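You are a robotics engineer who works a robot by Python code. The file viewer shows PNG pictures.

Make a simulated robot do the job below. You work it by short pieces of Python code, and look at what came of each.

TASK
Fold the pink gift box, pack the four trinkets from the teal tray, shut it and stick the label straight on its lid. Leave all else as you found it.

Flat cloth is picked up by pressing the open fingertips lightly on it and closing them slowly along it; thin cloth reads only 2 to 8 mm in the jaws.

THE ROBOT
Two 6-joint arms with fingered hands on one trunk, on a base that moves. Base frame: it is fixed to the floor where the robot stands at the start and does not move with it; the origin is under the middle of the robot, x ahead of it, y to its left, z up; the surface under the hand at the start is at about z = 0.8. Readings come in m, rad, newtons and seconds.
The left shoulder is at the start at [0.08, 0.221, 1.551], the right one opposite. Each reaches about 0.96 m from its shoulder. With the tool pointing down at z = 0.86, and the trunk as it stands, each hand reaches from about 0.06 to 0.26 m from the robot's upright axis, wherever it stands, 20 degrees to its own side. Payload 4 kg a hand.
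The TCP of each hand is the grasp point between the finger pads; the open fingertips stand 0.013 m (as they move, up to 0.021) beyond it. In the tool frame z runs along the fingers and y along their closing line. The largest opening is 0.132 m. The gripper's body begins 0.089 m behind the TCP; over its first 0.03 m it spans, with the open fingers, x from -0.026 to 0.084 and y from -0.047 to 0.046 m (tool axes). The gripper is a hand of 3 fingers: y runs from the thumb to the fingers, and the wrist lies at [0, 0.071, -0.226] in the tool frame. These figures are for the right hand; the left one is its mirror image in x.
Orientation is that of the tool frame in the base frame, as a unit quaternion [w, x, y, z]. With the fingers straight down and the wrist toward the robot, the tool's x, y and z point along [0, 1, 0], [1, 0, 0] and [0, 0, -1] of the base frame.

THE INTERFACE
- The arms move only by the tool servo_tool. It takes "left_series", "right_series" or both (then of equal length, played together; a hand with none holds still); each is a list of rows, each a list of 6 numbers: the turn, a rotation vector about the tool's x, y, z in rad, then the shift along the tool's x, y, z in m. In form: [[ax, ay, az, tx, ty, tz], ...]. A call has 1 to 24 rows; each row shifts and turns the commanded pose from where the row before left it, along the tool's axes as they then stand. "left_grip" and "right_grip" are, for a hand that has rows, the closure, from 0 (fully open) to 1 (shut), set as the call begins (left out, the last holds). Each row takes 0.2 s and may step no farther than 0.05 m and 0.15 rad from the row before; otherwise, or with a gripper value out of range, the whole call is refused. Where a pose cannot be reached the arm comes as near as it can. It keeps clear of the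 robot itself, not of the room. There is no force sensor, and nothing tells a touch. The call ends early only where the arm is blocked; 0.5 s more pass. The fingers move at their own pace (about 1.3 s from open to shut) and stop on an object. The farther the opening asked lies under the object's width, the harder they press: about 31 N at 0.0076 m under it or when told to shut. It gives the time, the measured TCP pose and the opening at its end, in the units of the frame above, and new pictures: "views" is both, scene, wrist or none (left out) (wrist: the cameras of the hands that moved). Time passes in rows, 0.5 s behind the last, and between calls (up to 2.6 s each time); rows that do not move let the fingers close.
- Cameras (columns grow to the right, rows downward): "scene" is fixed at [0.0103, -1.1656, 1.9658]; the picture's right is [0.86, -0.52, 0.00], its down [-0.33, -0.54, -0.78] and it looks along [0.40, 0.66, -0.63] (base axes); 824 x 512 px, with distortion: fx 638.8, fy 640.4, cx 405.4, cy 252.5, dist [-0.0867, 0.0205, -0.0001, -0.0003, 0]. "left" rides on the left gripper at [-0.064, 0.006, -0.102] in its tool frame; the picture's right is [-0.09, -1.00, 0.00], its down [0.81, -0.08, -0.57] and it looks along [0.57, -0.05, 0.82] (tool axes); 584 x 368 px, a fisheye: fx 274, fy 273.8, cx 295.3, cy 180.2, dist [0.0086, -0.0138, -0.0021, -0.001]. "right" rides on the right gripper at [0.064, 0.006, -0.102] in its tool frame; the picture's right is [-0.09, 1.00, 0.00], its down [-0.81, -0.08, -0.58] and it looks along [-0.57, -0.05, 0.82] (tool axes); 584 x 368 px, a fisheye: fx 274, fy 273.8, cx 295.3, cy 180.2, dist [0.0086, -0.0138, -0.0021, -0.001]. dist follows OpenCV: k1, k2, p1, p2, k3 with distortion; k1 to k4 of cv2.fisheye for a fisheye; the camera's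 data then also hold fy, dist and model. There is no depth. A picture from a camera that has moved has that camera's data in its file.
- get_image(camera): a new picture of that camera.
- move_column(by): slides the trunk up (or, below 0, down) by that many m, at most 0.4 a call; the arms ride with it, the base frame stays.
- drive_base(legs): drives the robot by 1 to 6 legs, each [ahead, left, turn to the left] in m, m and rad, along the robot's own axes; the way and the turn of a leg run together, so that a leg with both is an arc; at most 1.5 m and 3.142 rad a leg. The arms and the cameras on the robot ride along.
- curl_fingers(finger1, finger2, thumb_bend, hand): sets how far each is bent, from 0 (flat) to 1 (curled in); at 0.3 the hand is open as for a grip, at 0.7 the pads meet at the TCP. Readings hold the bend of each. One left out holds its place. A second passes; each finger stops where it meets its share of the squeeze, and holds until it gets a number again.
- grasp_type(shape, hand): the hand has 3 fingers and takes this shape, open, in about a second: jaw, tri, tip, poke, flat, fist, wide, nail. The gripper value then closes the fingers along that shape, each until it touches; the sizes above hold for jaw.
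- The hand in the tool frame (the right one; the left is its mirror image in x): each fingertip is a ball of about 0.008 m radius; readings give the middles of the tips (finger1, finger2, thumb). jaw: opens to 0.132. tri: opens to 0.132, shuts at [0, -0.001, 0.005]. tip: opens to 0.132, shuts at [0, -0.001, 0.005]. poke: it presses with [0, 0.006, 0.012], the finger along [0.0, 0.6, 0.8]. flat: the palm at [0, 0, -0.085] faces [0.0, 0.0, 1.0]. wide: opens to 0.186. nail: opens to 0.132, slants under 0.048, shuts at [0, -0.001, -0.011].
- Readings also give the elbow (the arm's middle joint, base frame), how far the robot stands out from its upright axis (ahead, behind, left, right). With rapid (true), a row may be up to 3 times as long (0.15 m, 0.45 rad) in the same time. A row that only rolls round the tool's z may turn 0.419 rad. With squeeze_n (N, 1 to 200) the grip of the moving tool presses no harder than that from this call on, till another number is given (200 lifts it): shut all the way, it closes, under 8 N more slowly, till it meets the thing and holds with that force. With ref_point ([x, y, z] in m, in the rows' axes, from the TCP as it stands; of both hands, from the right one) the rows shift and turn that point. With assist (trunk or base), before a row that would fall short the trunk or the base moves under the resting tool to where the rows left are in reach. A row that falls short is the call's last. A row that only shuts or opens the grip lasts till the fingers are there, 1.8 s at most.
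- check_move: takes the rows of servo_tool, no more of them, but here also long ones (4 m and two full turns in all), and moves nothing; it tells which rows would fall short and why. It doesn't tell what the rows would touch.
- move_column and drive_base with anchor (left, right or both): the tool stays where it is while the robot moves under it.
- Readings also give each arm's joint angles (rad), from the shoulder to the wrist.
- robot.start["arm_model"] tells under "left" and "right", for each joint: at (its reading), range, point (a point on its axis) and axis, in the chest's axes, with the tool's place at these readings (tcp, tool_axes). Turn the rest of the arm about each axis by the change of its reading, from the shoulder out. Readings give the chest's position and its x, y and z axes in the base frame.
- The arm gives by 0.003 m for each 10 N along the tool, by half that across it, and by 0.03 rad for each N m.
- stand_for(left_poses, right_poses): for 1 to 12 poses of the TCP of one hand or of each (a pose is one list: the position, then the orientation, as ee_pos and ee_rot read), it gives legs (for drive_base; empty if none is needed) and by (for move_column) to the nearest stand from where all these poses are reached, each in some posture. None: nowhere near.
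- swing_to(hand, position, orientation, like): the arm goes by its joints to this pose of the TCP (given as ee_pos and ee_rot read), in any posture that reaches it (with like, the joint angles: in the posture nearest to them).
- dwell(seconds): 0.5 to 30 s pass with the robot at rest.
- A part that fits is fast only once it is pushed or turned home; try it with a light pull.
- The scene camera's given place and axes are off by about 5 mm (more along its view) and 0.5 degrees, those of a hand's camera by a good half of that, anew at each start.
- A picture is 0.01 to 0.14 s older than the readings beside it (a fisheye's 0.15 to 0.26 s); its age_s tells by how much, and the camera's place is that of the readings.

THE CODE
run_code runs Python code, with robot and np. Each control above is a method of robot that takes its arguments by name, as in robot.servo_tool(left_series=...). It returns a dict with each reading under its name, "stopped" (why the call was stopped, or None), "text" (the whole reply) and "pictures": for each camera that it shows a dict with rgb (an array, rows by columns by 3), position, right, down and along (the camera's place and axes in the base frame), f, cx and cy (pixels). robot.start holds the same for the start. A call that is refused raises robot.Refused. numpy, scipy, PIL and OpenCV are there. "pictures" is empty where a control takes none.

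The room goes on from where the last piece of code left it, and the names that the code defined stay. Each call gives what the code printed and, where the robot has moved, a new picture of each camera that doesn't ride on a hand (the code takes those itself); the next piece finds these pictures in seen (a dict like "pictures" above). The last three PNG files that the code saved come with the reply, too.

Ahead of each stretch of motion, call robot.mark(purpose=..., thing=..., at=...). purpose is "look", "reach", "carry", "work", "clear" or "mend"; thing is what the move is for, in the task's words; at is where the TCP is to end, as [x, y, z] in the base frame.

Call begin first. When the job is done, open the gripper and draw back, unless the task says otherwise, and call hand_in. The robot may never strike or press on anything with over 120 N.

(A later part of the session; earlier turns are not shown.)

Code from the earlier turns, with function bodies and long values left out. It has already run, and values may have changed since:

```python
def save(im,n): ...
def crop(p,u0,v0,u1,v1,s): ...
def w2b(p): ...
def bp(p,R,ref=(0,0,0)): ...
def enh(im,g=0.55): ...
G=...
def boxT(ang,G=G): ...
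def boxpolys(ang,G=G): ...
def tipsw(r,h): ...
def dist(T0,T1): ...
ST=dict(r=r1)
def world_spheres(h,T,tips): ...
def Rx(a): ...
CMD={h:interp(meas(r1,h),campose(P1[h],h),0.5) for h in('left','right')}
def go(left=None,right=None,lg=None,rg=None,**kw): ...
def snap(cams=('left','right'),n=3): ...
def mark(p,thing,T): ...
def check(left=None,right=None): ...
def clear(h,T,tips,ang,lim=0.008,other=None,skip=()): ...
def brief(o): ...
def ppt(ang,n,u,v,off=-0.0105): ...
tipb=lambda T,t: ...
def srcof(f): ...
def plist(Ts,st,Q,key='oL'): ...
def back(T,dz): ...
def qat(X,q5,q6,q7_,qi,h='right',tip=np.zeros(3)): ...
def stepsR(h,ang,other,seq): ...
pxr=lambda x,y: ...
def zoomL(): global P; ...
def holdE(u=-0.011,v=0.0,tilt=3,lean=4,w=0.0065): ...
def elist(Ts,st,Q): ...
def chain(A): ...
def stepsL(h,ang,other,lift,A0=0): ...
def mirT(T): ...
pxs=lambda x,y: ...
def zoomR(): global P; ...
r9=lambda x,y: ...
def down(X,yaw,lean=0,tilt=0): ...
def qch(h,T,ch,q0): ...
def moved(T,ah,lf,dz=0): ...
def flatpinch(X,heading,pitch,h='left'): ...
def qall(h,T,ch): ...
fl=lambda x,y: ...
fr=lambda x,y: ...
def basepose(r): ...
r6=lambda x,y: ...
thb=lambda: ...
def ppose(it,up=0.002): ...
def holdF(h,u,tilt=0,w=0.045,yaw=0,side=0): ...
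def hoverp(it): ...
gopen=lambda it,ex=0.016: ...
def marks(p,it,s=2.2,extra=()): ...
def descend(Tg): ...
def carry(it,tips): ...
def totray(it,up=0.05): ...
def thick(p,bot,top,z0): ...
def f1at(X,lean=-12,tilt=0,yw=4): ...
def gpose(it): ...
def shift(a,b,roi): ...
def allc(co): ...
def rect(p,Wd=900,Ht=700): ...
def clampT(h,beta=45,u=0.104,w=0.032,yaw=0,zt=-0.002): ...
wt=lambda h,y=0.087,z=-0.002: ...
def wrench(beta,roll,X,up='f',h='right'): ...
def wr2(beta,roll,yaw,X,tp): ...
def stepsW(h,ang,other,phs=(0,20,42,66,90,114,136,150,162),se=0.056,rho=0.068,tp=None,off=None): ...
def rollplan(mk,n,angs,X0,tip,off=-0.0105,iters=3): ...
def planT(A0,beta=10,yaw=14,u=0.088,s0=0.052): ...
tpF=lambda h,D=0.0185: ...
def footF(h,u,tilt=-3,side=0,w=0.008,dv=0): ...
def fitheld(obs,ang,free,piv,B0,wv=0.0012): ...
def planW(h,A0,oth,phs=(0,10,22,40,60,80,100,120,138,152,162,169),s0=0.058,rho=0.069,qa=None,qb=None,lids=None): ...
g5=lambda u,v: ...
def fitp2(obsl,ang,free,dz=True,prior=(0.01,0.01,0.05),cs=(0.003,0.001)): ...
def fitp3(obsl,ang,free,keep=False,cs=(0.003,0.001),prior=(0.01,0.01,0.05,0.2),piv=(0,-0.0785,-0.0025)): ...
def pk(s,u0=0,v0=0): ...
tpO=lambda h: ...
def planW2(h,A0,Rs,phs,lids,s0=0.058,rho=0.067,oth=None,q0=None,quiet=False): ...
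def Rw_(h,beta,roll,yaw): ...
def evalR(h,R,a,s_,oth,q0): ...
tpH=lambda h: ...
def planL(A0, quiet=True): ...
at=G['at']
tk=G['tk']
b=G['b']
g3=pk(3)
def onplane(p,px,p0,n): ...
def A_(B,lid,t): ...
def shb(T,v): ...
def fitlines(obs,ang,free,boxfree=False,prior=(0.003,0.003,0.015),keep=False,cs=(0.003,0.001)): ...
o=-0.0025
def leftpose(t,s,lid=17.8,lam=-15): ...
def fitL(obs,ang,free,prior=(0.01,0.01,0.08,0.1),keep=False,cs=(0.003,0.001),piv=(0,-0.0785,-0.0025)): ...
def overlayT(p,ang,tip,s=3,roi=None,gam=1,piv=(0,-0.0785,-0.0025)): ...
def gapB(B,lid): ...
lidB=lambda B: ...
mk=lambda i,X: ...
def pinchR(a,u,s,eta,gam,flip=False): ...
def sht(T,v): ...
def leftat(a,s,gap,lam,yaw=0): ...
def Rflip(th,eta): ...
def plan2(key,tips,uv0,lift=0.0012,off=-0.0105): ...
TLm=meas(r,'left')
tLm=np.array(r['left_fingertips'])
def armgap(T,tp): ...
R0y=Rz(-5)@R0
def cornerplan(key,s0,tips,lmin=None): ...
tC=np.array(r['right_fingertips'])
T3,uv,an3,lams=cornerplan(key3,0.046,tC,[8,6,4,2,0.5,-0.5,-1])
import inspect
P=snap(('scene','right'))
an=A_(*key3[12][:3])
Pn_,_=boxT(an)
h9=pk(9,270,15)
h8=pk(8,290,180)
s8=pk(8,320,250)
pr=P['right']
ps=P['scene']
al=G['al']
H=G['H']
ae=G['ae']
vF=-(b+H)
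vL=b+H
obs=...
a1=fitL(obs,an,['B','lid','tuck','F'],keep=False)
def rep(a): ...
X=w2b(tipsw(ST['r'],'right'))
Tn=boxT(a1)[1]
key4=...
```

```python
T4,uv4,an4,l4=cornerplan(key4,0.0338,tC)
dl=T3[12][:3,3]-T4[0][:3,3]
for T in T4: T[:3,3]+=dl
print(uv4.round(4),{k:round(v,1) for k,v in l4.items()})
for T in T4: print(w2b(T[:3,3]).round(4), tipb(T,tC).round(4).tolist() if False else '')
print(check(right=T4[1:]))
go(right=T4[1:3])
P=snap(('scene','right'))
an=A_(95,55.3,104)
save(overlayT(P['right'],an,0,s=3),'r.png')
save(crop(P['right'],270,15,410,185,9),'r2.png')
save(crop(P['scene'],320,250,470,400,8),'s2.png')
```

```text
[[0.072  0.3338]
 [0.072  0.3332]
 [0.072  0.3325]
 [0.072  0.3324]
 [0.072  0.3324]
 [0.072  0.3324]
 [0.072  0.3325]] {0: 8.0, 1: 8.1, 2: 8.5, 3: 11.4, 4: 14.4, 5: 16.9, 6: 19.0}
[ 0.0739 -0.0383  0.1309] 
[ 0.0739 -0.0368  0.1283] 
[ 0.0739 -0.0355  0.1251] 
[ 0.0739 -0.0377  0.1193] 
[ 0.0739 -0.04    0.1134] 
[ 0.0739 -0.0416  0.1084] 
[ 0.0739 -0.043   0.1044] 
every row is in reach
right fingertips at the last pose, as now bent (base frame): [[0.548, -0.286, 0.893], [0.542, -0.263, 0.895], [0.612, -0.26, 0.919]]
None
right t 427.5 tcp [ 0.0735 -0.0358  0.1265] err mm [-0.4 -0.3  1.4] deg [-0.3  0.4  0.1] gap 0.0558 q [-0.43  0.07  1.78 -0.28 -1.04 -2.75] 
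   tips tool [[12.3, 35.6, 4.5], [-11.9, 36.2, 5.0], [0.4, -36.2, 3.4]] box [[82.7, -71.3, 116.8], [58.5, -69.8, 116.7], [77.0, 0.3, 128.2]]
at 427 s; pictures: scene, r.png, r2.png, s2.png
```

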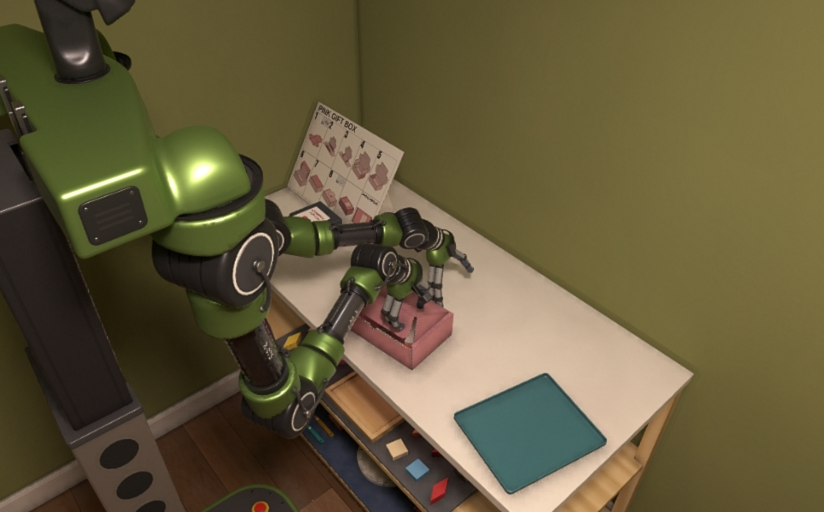

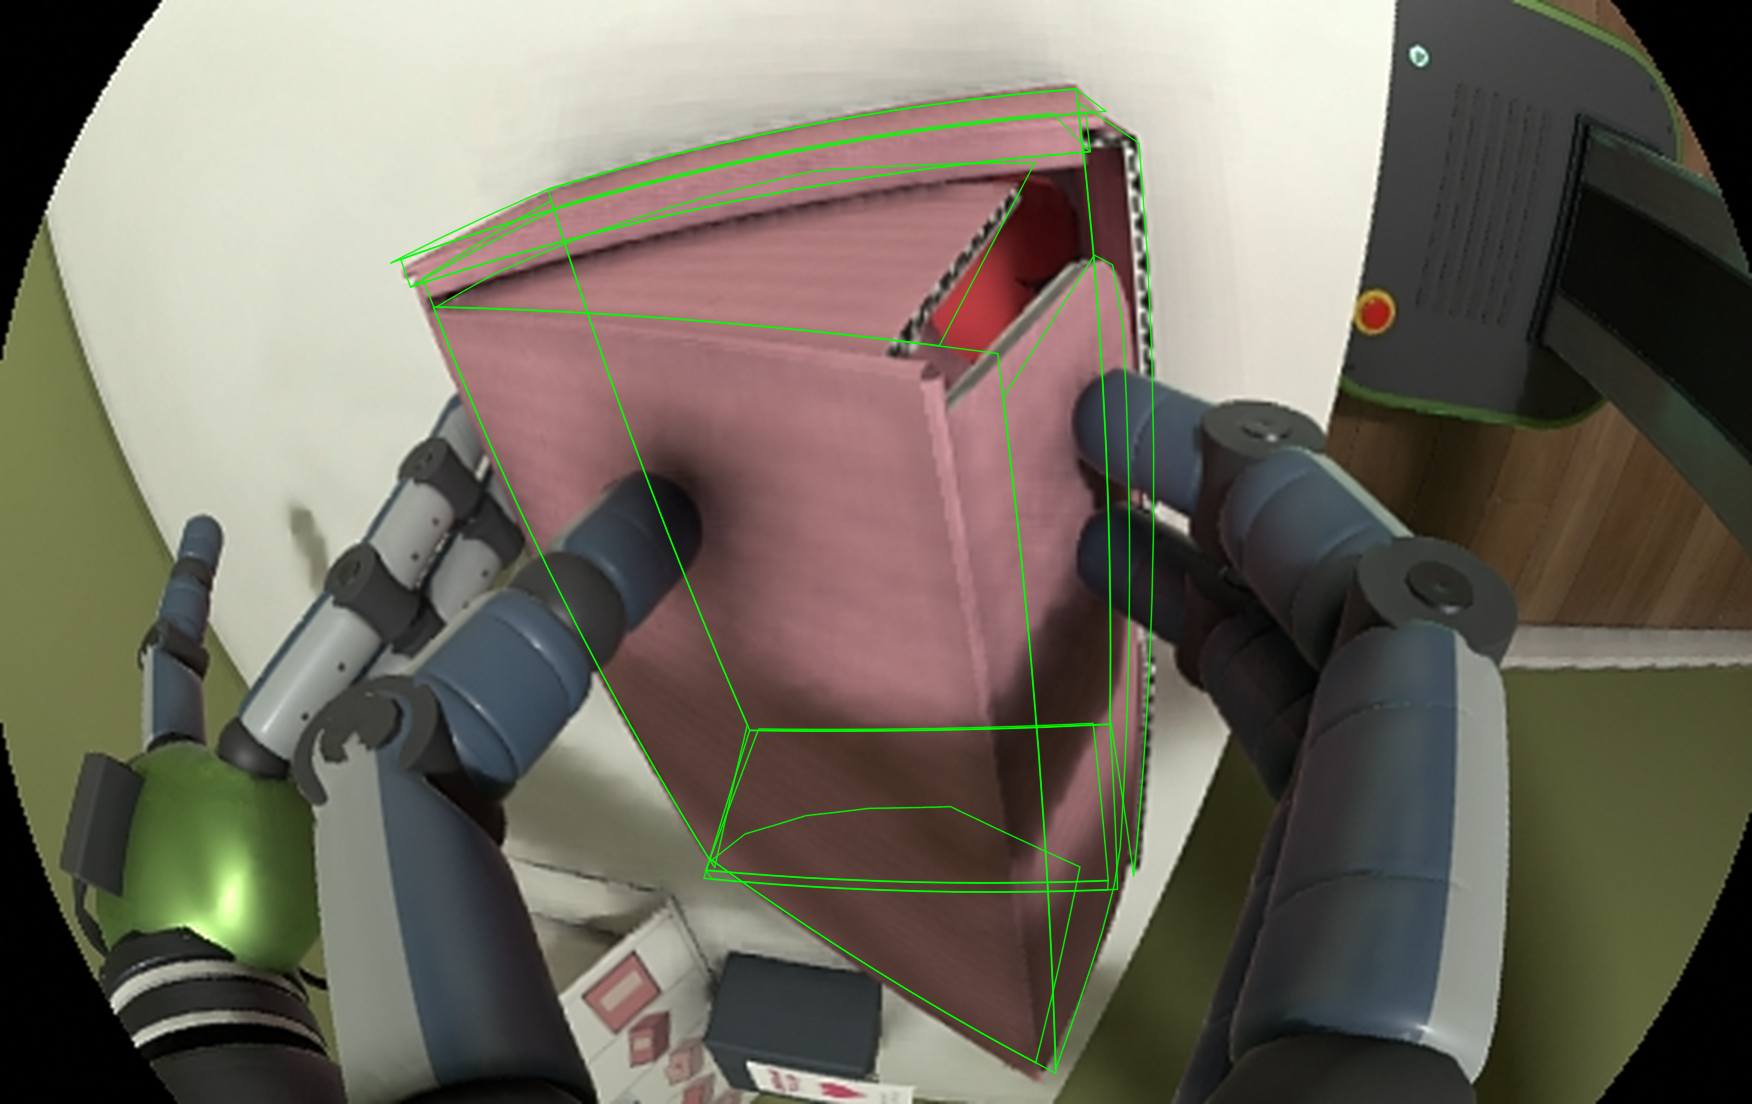

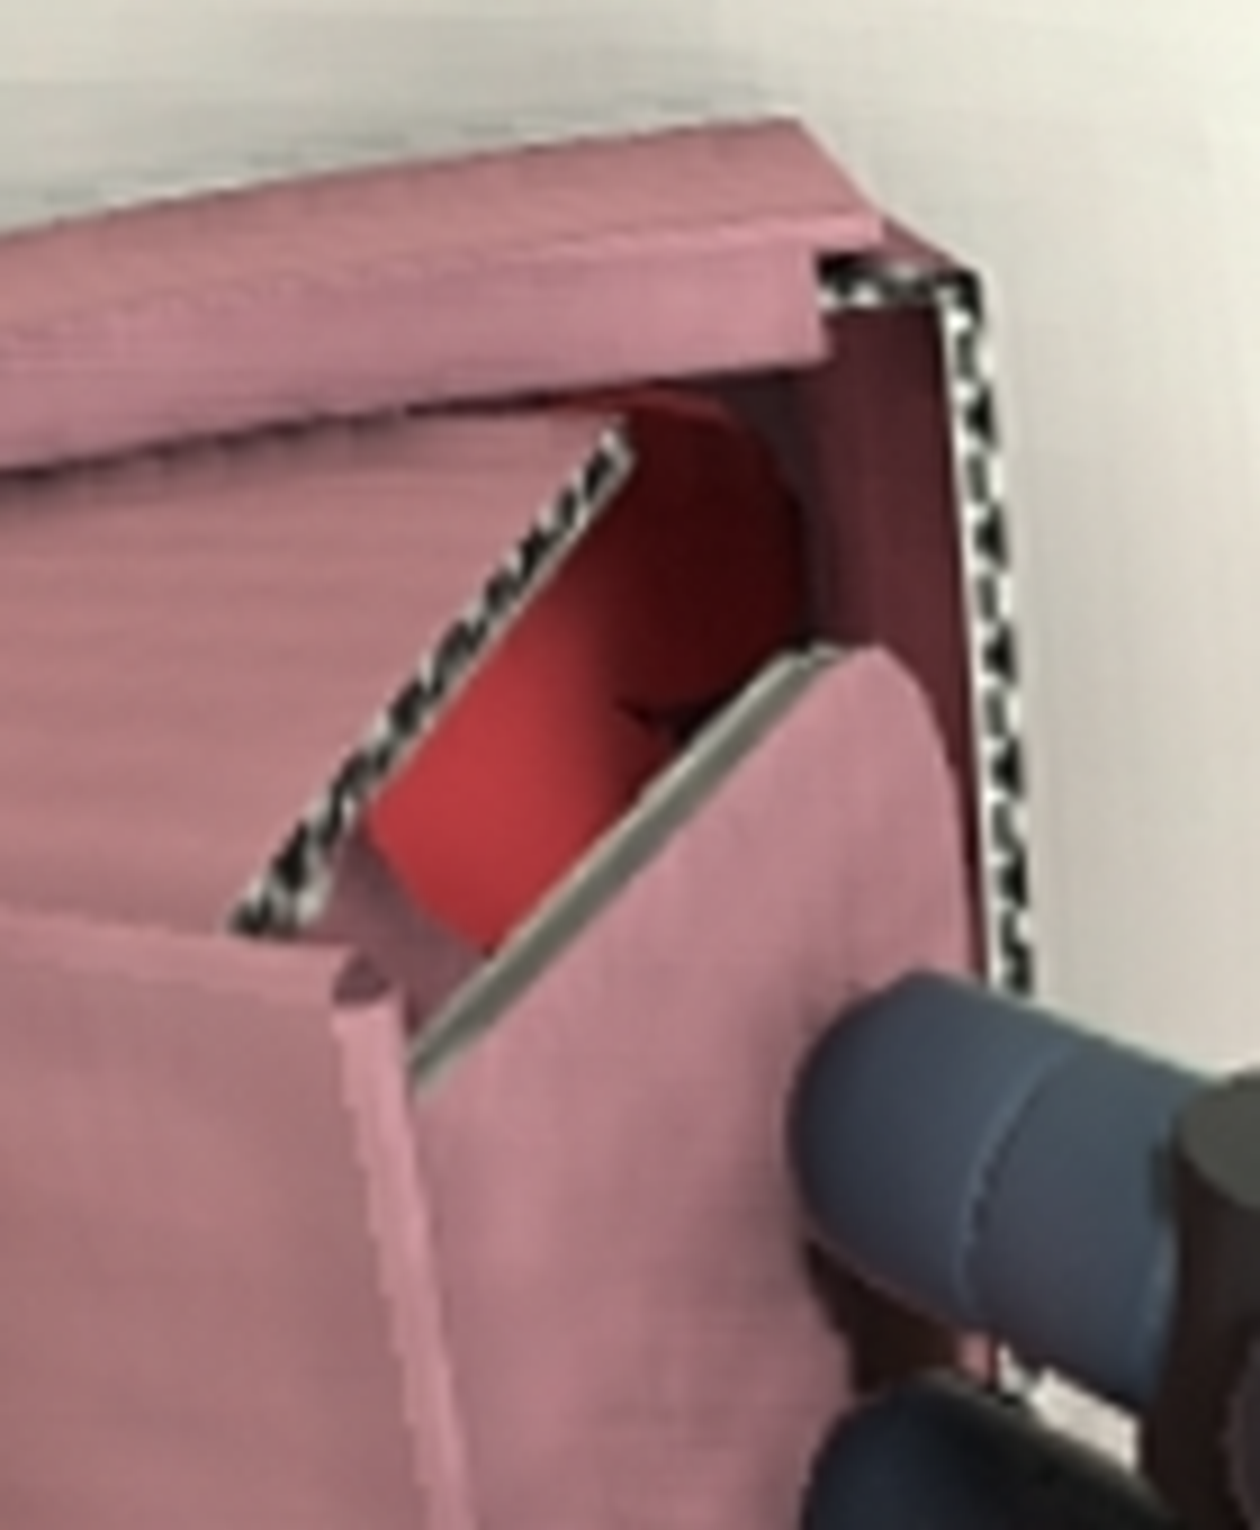

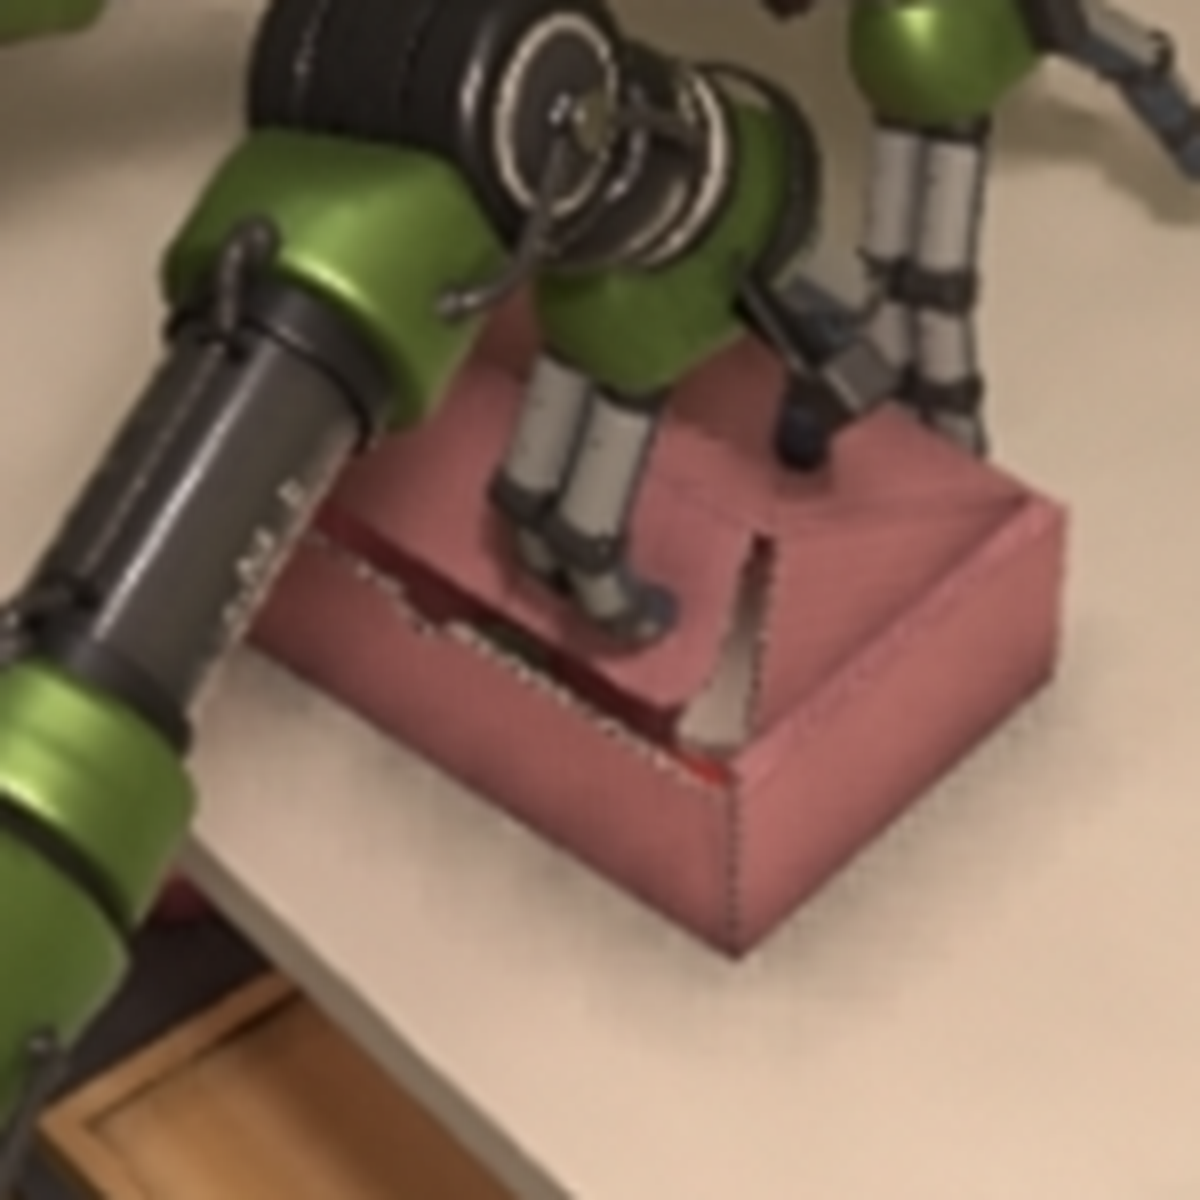

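```python
pr=P['right'];ps=P['scene']
obs=[(pr,'tuck',(at,.3,o/2),(at,tk,o/2),h9(420,1085)),(pr,'tuck',(at,.3,o),(at,tk,o),h9(780,710)),
(pr,'tuck',(at,tk,o),(-at,tk,o),h9(968,950)),(pr,'tuck',(at,tk,o),(-at,tk,o),g3(1143,680)),
(pr,'F',(ae,vF,o),(-ae,vF,o),h9(985,330)),(pr,'F',(ae,vF,o),(-ae,vF,o),h9(1032,970)),(pr,'F',(ae,vF,o),(-ae,vF,o),g3(1141,850)),
(pr,'F',(ae,vF,0),(-ae,vF,0),h9(942,330)),(pr,'F',(ae,vF,0),(-ae,vF,0),h9(990,970)),
(pr,'lid',(al,.3,o),None,h9(337,1003)),(pr,'lid',(-al,.3,o),None,g3(1040,1079)),
(pr,'lid',(al,vL,o),(-al,vL,o),g3(427,310)),(pr,'lid',(al,vL,o),(-al,vL,o),g3(592,668)),(pr,'lid',(al,vL,o),(-al,vL,o),g3(702,855)),
(ps,'tuck',(at,tk,o),(-at,tk,o),s8(335,508)),(ps,'tuck',(at,tk,o),(-at,tk,o),s8(630,697)),
(ps,'F',(ae,vF,o/2),(-ae,vF,o/2),s8(335,552)),(ps,'F',(ae,vF,o/2),(-ae,vF,o/2),s8(690,785)),
(ps,'F',(ae,-b,o),(-ae,-b,o),s8(250,643)),(ps,'F',(ae,-b,o),(-ae,-b,o),s8(700,940)),
]
a1=fitL(obs,an,['B','lid','tuck','F'],keep=False);rep(a1)
save(enh(crop(P['right'],340,190,420,330,11),0.7),'r2.png')
```

```text
O [ 0.5963 -0.1837  0.8059] moved [-1.1  1.2  0. ] th 18.05 tip -1.5 {'B': 95.3, 'lid': 54.7, 'tuck': 101.4, 'F': 84.5} res [-1.2 -1.1  0.2 -1.6 -0.1 -0.3  0.5  0.1  0.2  1.9  0.6 -1.2  0.3  0.8  0.7 -0.  -0.  -1.4  0.7 -0.2]
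left tuck [[0.0514, 0.0413, 0.1638], [0.0739, 0.0334, 0.1607], [0.0569, -0.0306, 0.2929]]
left lid [[0.0514, -0.1687, 0.008], [0.0739, -0.1641, 0.0008], [0.0569, -0.2811, -0.0881]]
right wR [[-0.0313, 0.3003, 0.027], [-0.0342, 0.2987, 0.051], [-0.0787, 0.2451, 0.0278]]
tip outer [ 0.     -0.0822  0.0844] F top inner [ 0.     -0.0844  0.0738] outer [ 0.     -0.0869  0.0736] crease [ 0.     -0.0582  0.1481]
at 427 s; pictures: r2.png
```

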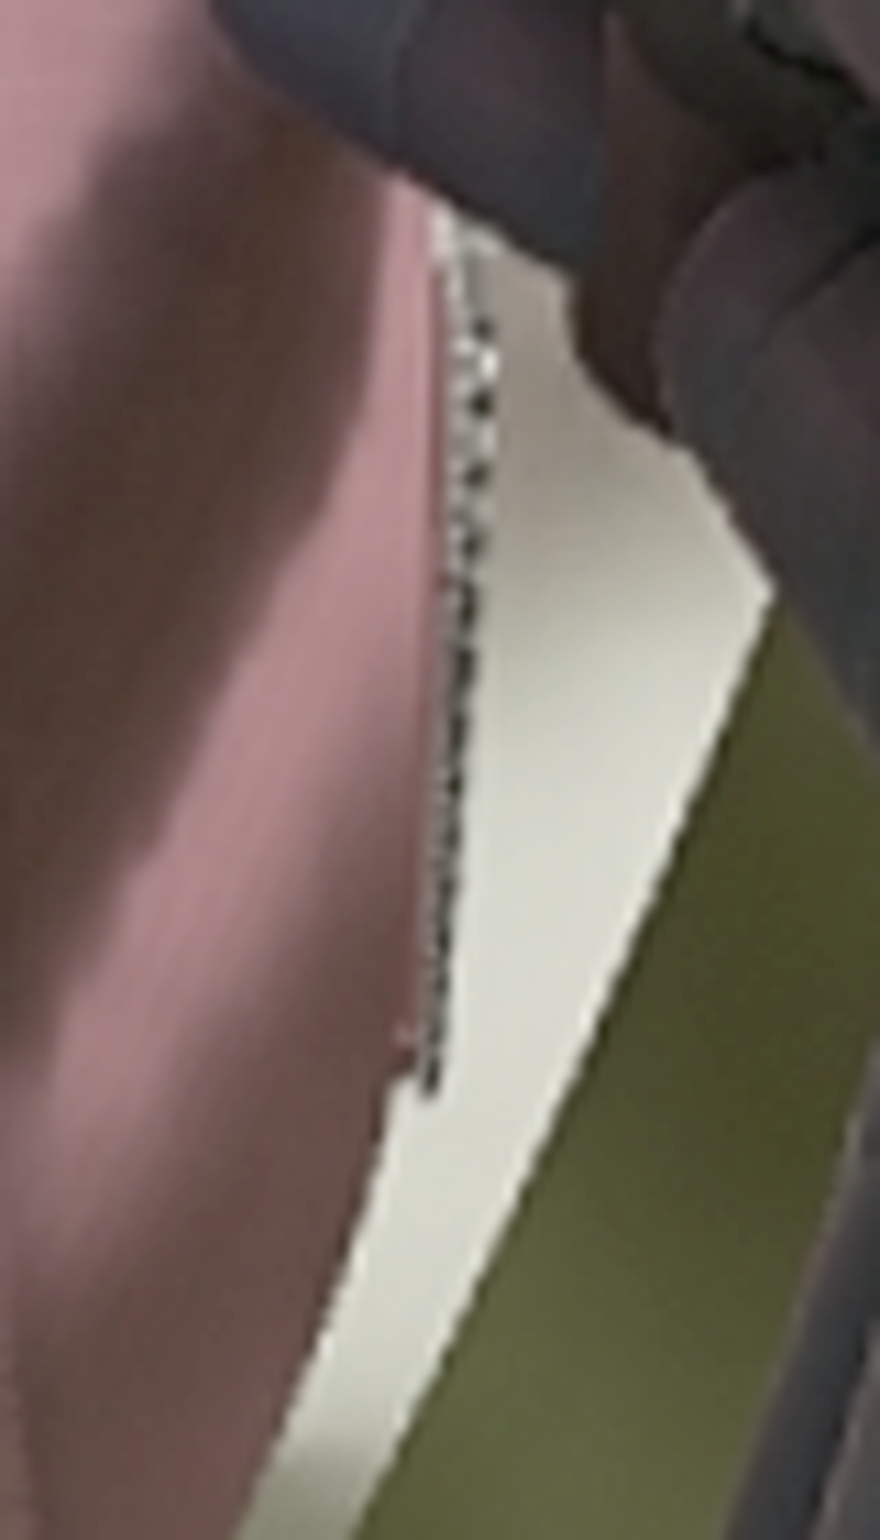

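```python
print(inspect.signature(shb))
T5=[shb(T,[0,0.0015,0]) for T in T4[3:]]
print([w2b(T[:3,3]).round(4).tolist() for T in T5])
```

```text
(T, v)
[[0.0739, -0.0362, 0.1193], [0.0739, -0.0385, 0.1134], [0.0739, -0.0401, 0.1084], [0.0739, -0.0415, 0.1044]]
at 427 s; pictures: none, as the robot has not moved
```

```python
go(right=T5[:2])
P=snap(('scene','right'))
save(crop(P['right'],0,0,584,368,3),'r.png')
save(crop(P['right'],290,15,430,185,9),'r2.png')
save(crop(P['scene'],320,250,470,400,8),'s2.png')
```

```text
right t 428.5 tcp [ 0.074  -0.0388  0.115 ] err mm [ 0.2 -0.3  1.6] deg [-0.3  0.4  0.4] gap 0.0554 q [-0.44 -0.    1.79 -0.35 -0.9  -2.69] 
   tips tool [[11.7, 34.5, 5.9], [-12.4, 35.4, 4.9], [0.4, -36.2, 3.4]] box [[82.8, -71.6, 100.6], [58.7, -70.9, 102.0], [77.4, -3.0, 120.4]]
at 428 s; pictures: scene, r.png, r2.png, s2.png
```

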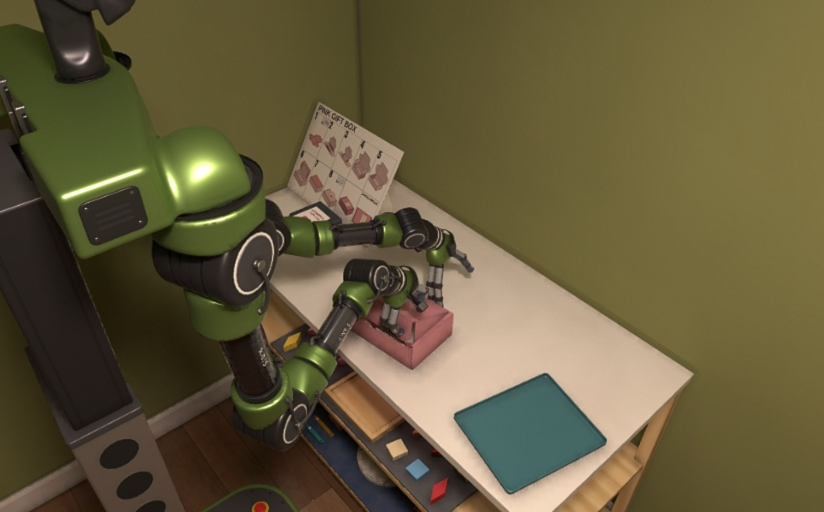

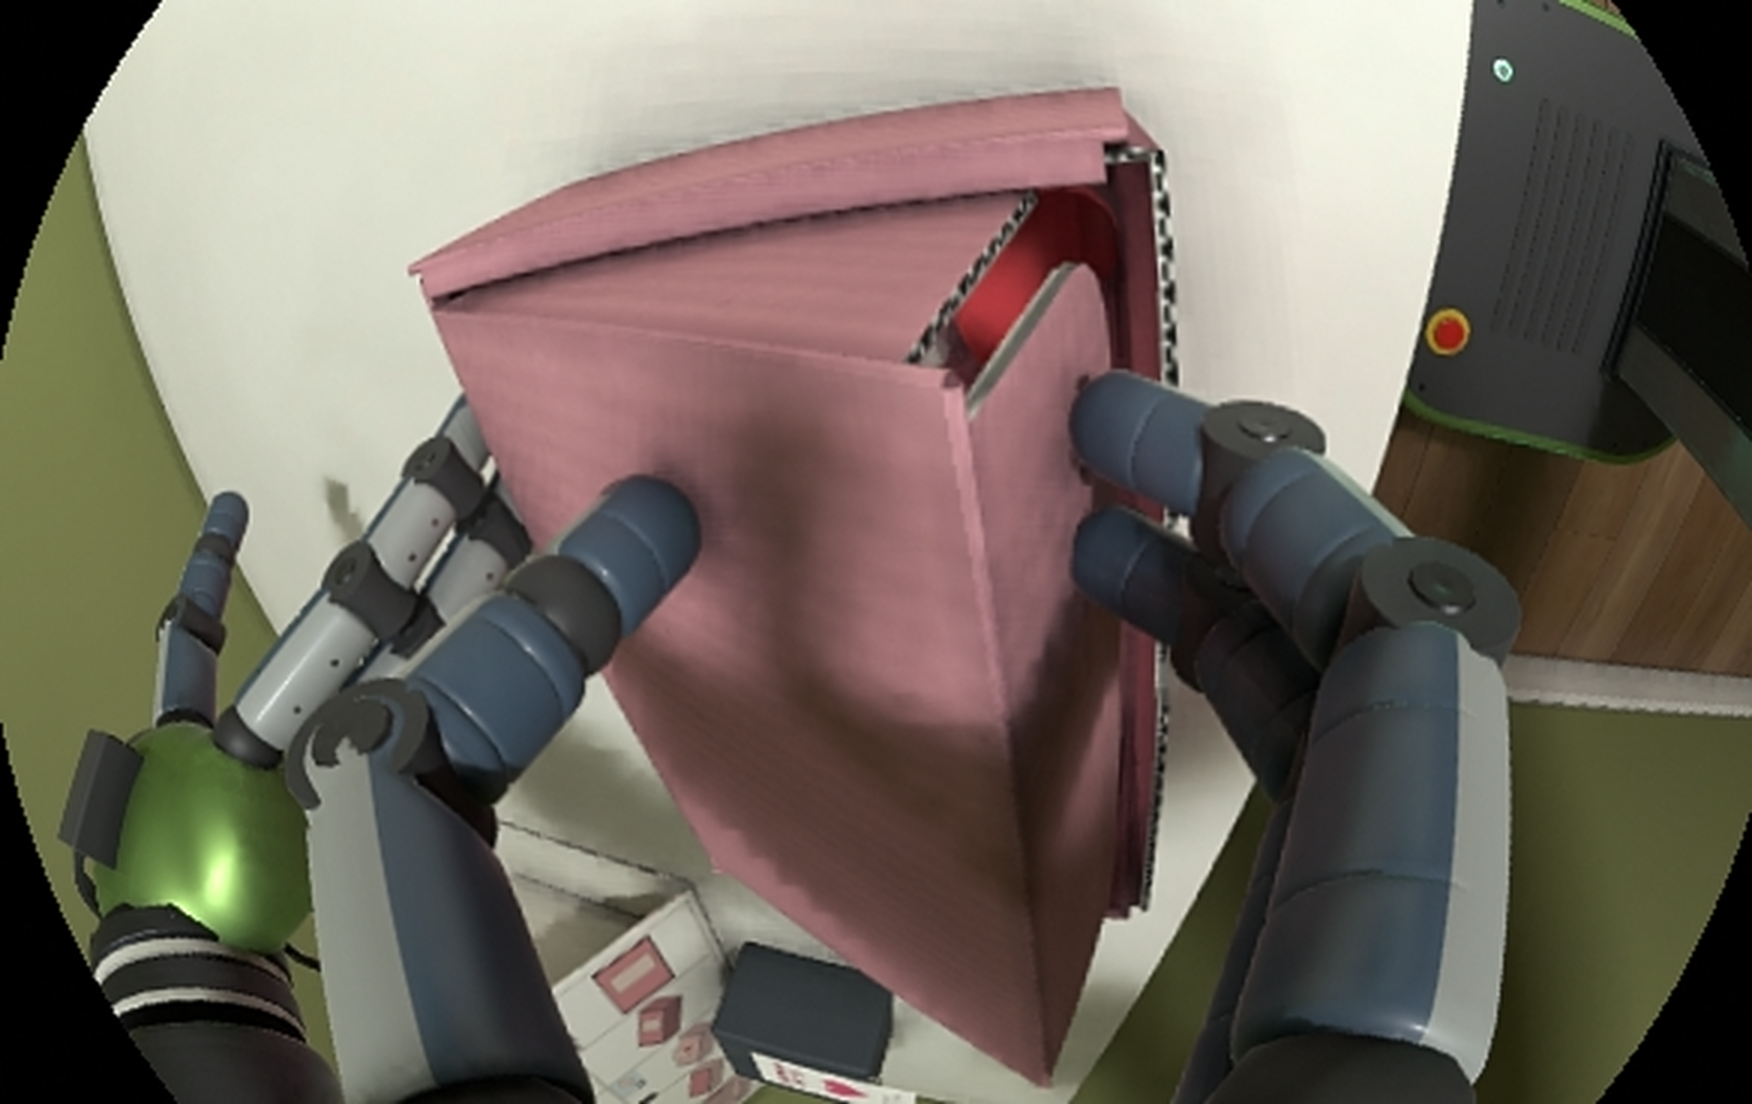

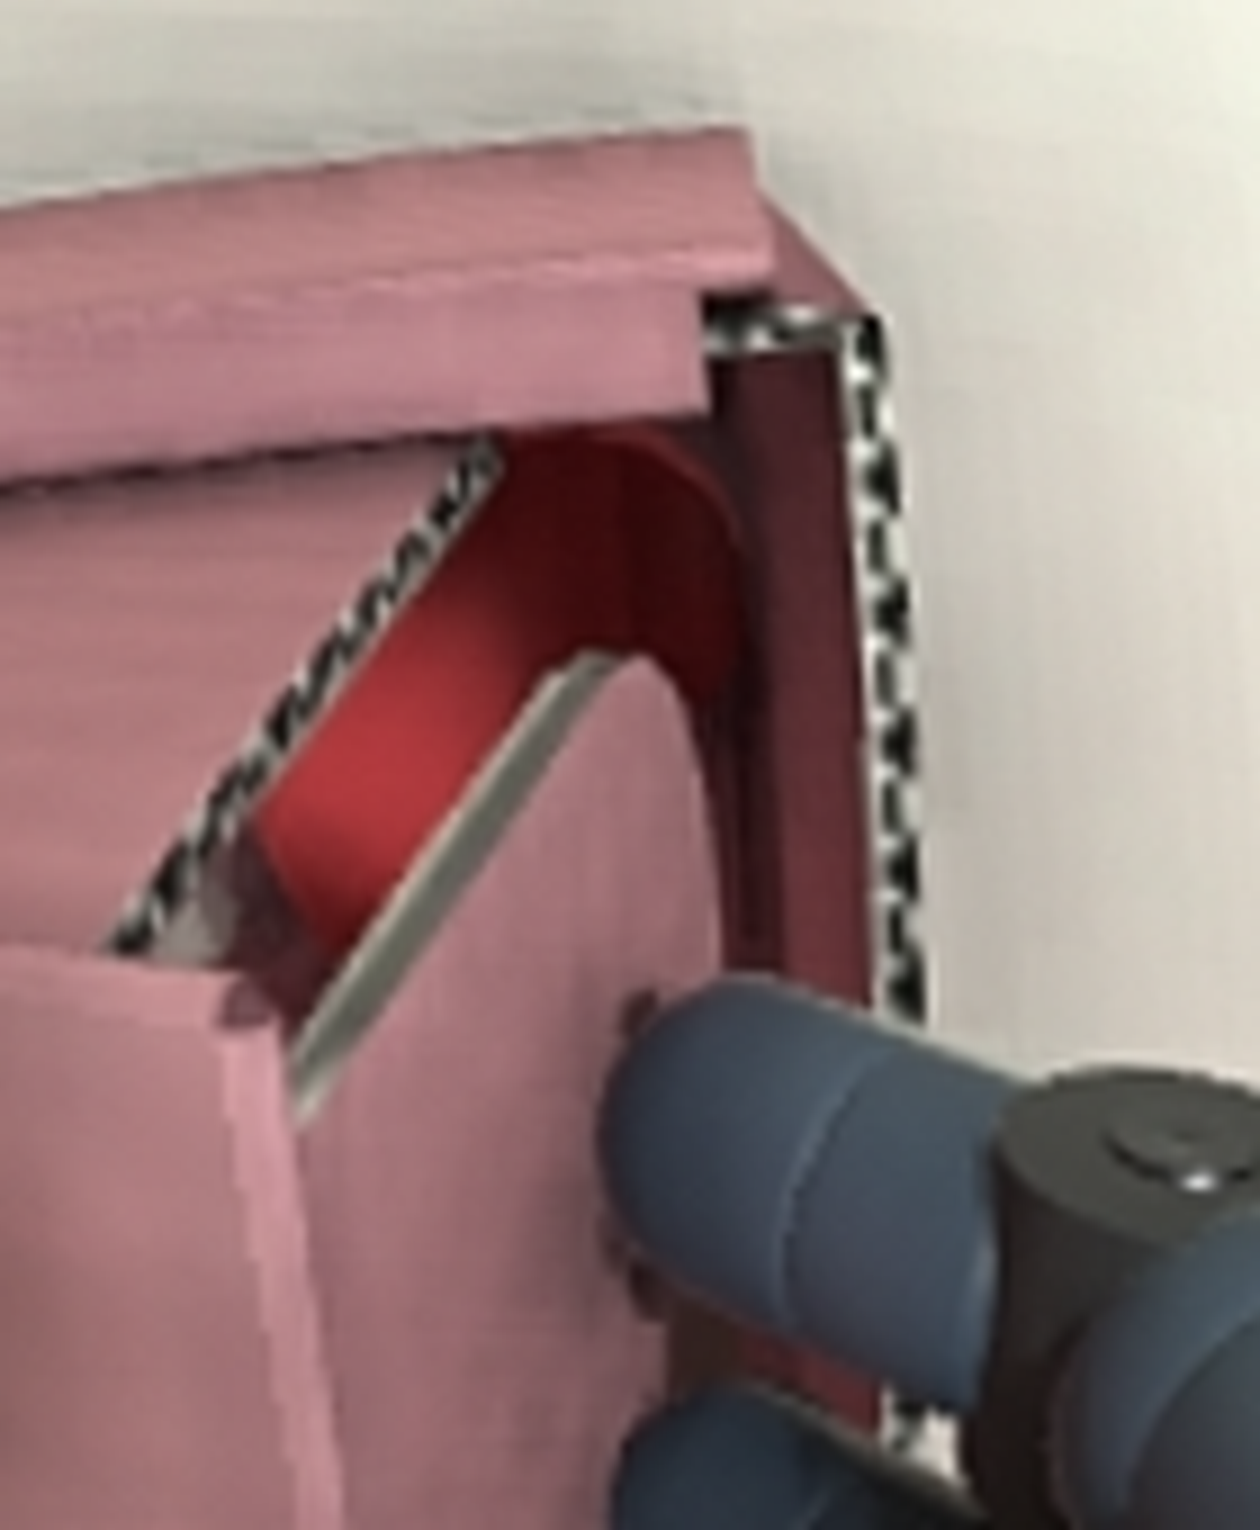

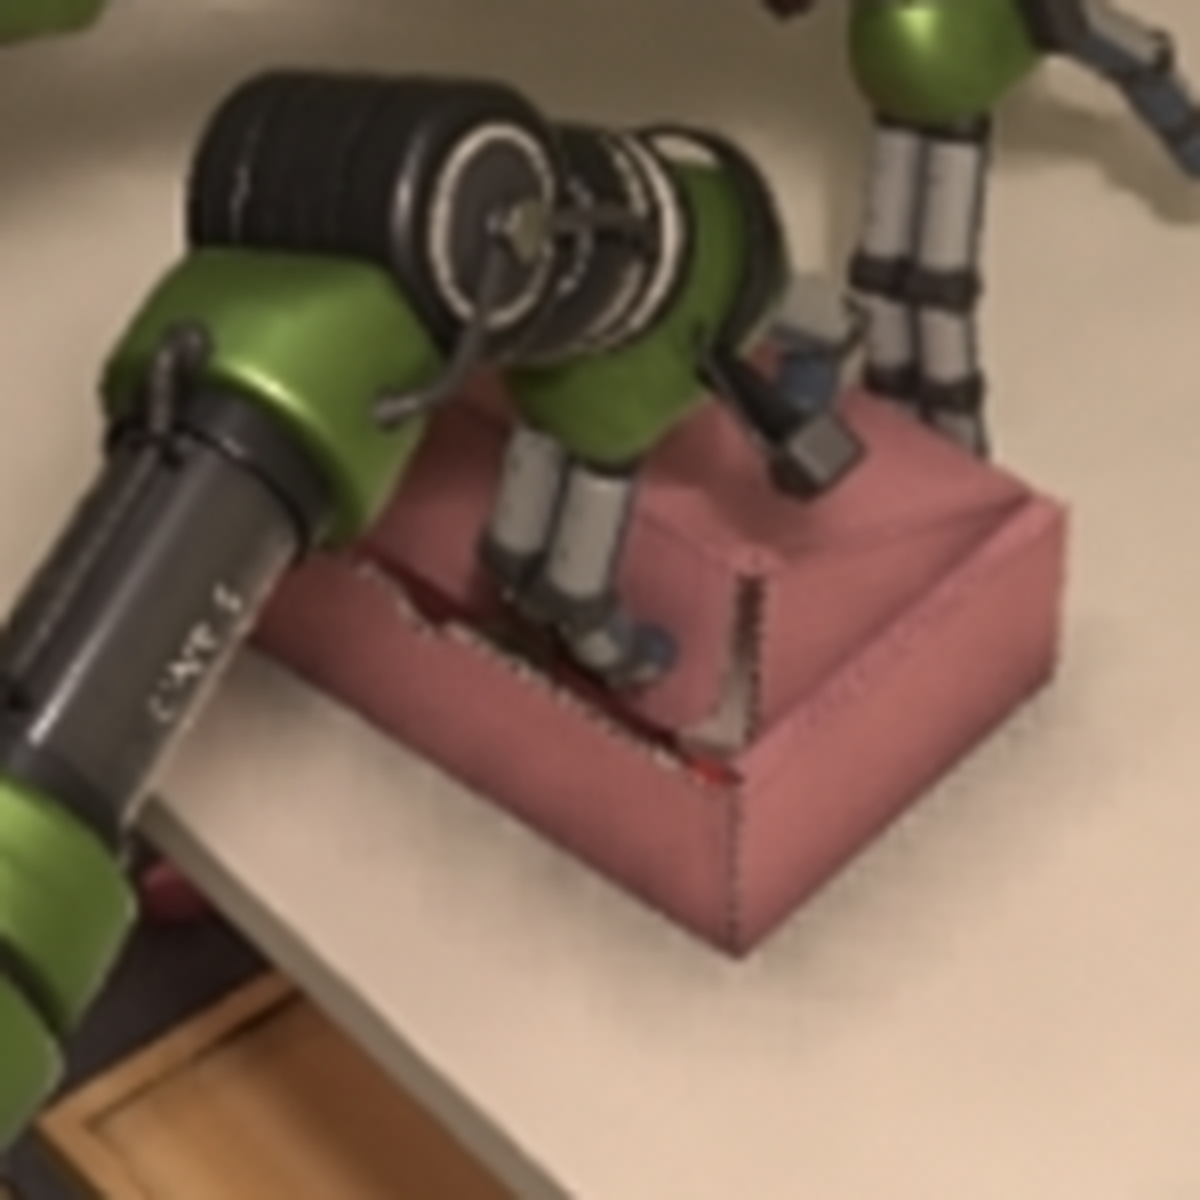

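```python
tips=np.array(tC);th_=tips[2]
Xth=w2b(CMD['right'][:3,3]+CMD['right'][:3,:3]@th_);print('thumb cmd',Xth)
a_=A_(93.2,62.2,104);Lm=np.linalg.inv(boxT(a_)[1]['lid']);q_=(Lm@np.r_[Xth,1])[:3];print(q_)
key6=[(65.4,14.4),(68,16),(70.5,15.5),(73,12),(76,7),(79,2.5),(82,-1.5),(85,-4),(88,-5),(90,-5),(91.5,-5)]
def thumbplan(key,q_):
    Ts=[];ans=[]
    for ph,l in key:
        a=A_(93.2,ph-3.2,np.interp(ph,[65,72,90],[104,98,89]));roll=np.radians((ph-65.4)-(l-14.4))*0.008
        X=(boxT(a)[1]['lid']@np.r_[q_[0],q_[1]-0.5*roll,q_[2],1])[:3]
        Ts.append(bp(X,Rx(l)@R0y,th_));ans.append(a)
    return Ts,ans
T6,an6=thumbplan(key6,q_)
print(dist(T6[0],CMD['right']))
for T,a,k in zip(T6,an6,key6):
    X=w2b((T[:3,:3]@tips.T).T+T[:3,3]);print(k,'f',X[:2].mean(0).round(4),'th',X[2].round(4),'tip',ppt(a,'tuck',0,tk,o).round(4),brief(clear('right',T,tips,a,0.012)))
check(right=T6[1:])
```

```text
thumb cmd [ 0.0774 -0.0026  0.1185]
[ 0.0774  0.2388 -0.0089]
(np.float64(1.2901539134201755e-06), 3.559167129177184e-05)
(65.4, 14.4) f [ 0.071  -0.0713  0.0998] th [ 0.0774 -0.0026  0.1185] tip [ 0.     -0.0772  0.0696] lid:th_tip=1@None tuck:f2_tip=-6@None
(68, 16) f [ 0.071  -0.0727  0.0944] th [ 0.0774 -0.0044  0.115 ] tip [ 0.     -0.0795  0.0633] lid:th_tip=1@None tuck:f2_tip=-7@None
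(70.5, 15.5) f [ 0.071  -0.0744  0.0915] th [ 0.0774 -0.006   0.1115] tip [ 0.     -0.0814  0.0572] F:f1_tip=11@None lid:th_tip=1@None tuck:f2_tip=-7@None
(73, 12) f [ 0.071  -0.0766  0.0921] th [ 0.0774 -0.0071  0.1079] tip [ 0.     -0.0826  0.0508] F:f1_tip=11@None lid:th_tip=1@None tuck:f2_tip=-5@None
(76, 7) f [ 0.071  -0.0788  0.0938] th [ 0.0774 -0.0082  0.1035] tip [ 0.     -0.0829  0.043 ] lid:th_tip=1@None tuck:f2_tip=-3@None
(79, 2.5) f [ 0.071  -0.0803  0.095 ] th [ 0.0774 -0.0091  0.0991] tip [ 0.     -0.0828  0.0351] lid:f2_2=1@None tuck:f1_tip=-1@None
(82, -1.5) f [ 0.071  -0.0811  0.0955] th [ 0.0774 -0.0099  0.0947] tip [ 0.     -0.0823  0.0272] lid:f1_tip=-1@None tuck:f1_tip=-1@None
(85, -4) f [ 0.071  -0.0816  0.0942] th [ 0.0774 -0.0104  0.0903] tip [ 0.     -0.0814  0.0193] lid:th_tip=1@None tuck:f1_tip=2@None
(88, -5) f [ 0.071  -0.082   0.0911] th [ 0.0774 -0.0109  0.0858] tip [ 0.     -0.0801  0.0114] F:f1_tip=9@None lid:th_tip=1@None tuck:f2_tip=5@None
(90, -5) f [ 0.071  -0.0822  0.0881] th [ 0.0774 -0.0111  0.0829] tip [ 0.     -0.0791  0.0061] F:f1_tip=6@None lid:th_tip=1@None tuck:f1_tip=8@None
(91.5, -5) f [ 0.071  -0.0823  0.0859] th [ 0.0774 -0.0112  0.0807] tip [ 0.     -0.0772  0.0022] F:f1_tip=4@None lid:th_tip=1@None tuck:f1_tip=9@None
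every row is in reach
right fingertips at the last pose, as now bent (base frame): [[0.541, -0.288, 0.892], [0.536, -0.265, 0.892], [0.609, -0.261, 0.887]]
at 428 s; pictures: scene
```

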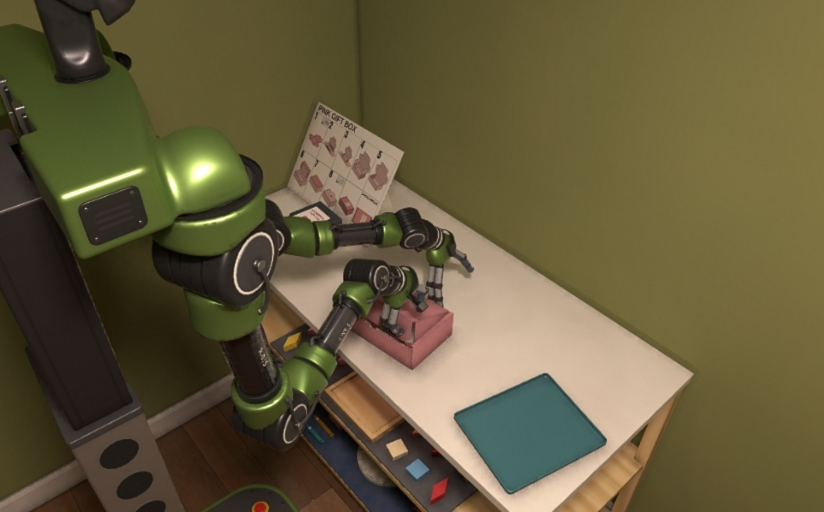

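```python
key6=[(65.4,14.4),(68,16),(70.5,15.5),(73,12),(76,7),(79,2),(82,-2.5),(85,-5.5),(88,-7),(90,-7),(91.5,-7)]
T6,an6=thumbplan(key6,q_)
print([armgap(T,tips) for T in T6], brief(clear('right',T6[-1],tips,an6[-1],0.02,other=('left',TLm,tLm))) if False else '')
nmL,cL,rL=world_spheres('left',TLm,tLm);nm,c,rad=world_spheres('right',T6[-1],tips)
dd=np.linalg.norm(c[:,None]-cL[None],axis=2)-rad[:,None]-rL[None];print('hand-hand',dd.min())
assert dd.min()>0.015
mark('work','pink gift box lid',T6[-1])
go(right=T6[1:9])
P=snap(('scene','right'))
save(crop(P['right'],0,0,584,368,3),'r.png')
save(crop(P['right'],290,15,430,185,9),'r2.png')
save(crop(P['scene'],320,250,470,400,8),'s2.png')
```

```text
['knob=67', 'cuff=72', 'cuff=73', 'cuff=69', 'cuff=62', 'cuff=56', 'cuff=50', 'cuff=46', 'cuff=44', 'cuff=43', 'cuff=43'] 
hand-hand 0.04092978025820256
right t 430.8 tcp [ 0.0727 -0.0447  0.0963] err mm [-1.2  1.4  2.1] deg [0.3 0.2 0.2] gap 0.0527 q [-0.4   0.19  1.59 -0.19 -1.23 -2.82] 
   tips tool [[11.7, 34.7, 4.7], [-12.4, 35.4, 4.9], [0.4, -35.1, 6.0]] box [[81.5, -80.5, 95.8], [57.4, -79.3, 95.5], [76.0, -10.7, 86.2]]
at 431 s; pictures: scene, r.png, r2.png, s2.png
```

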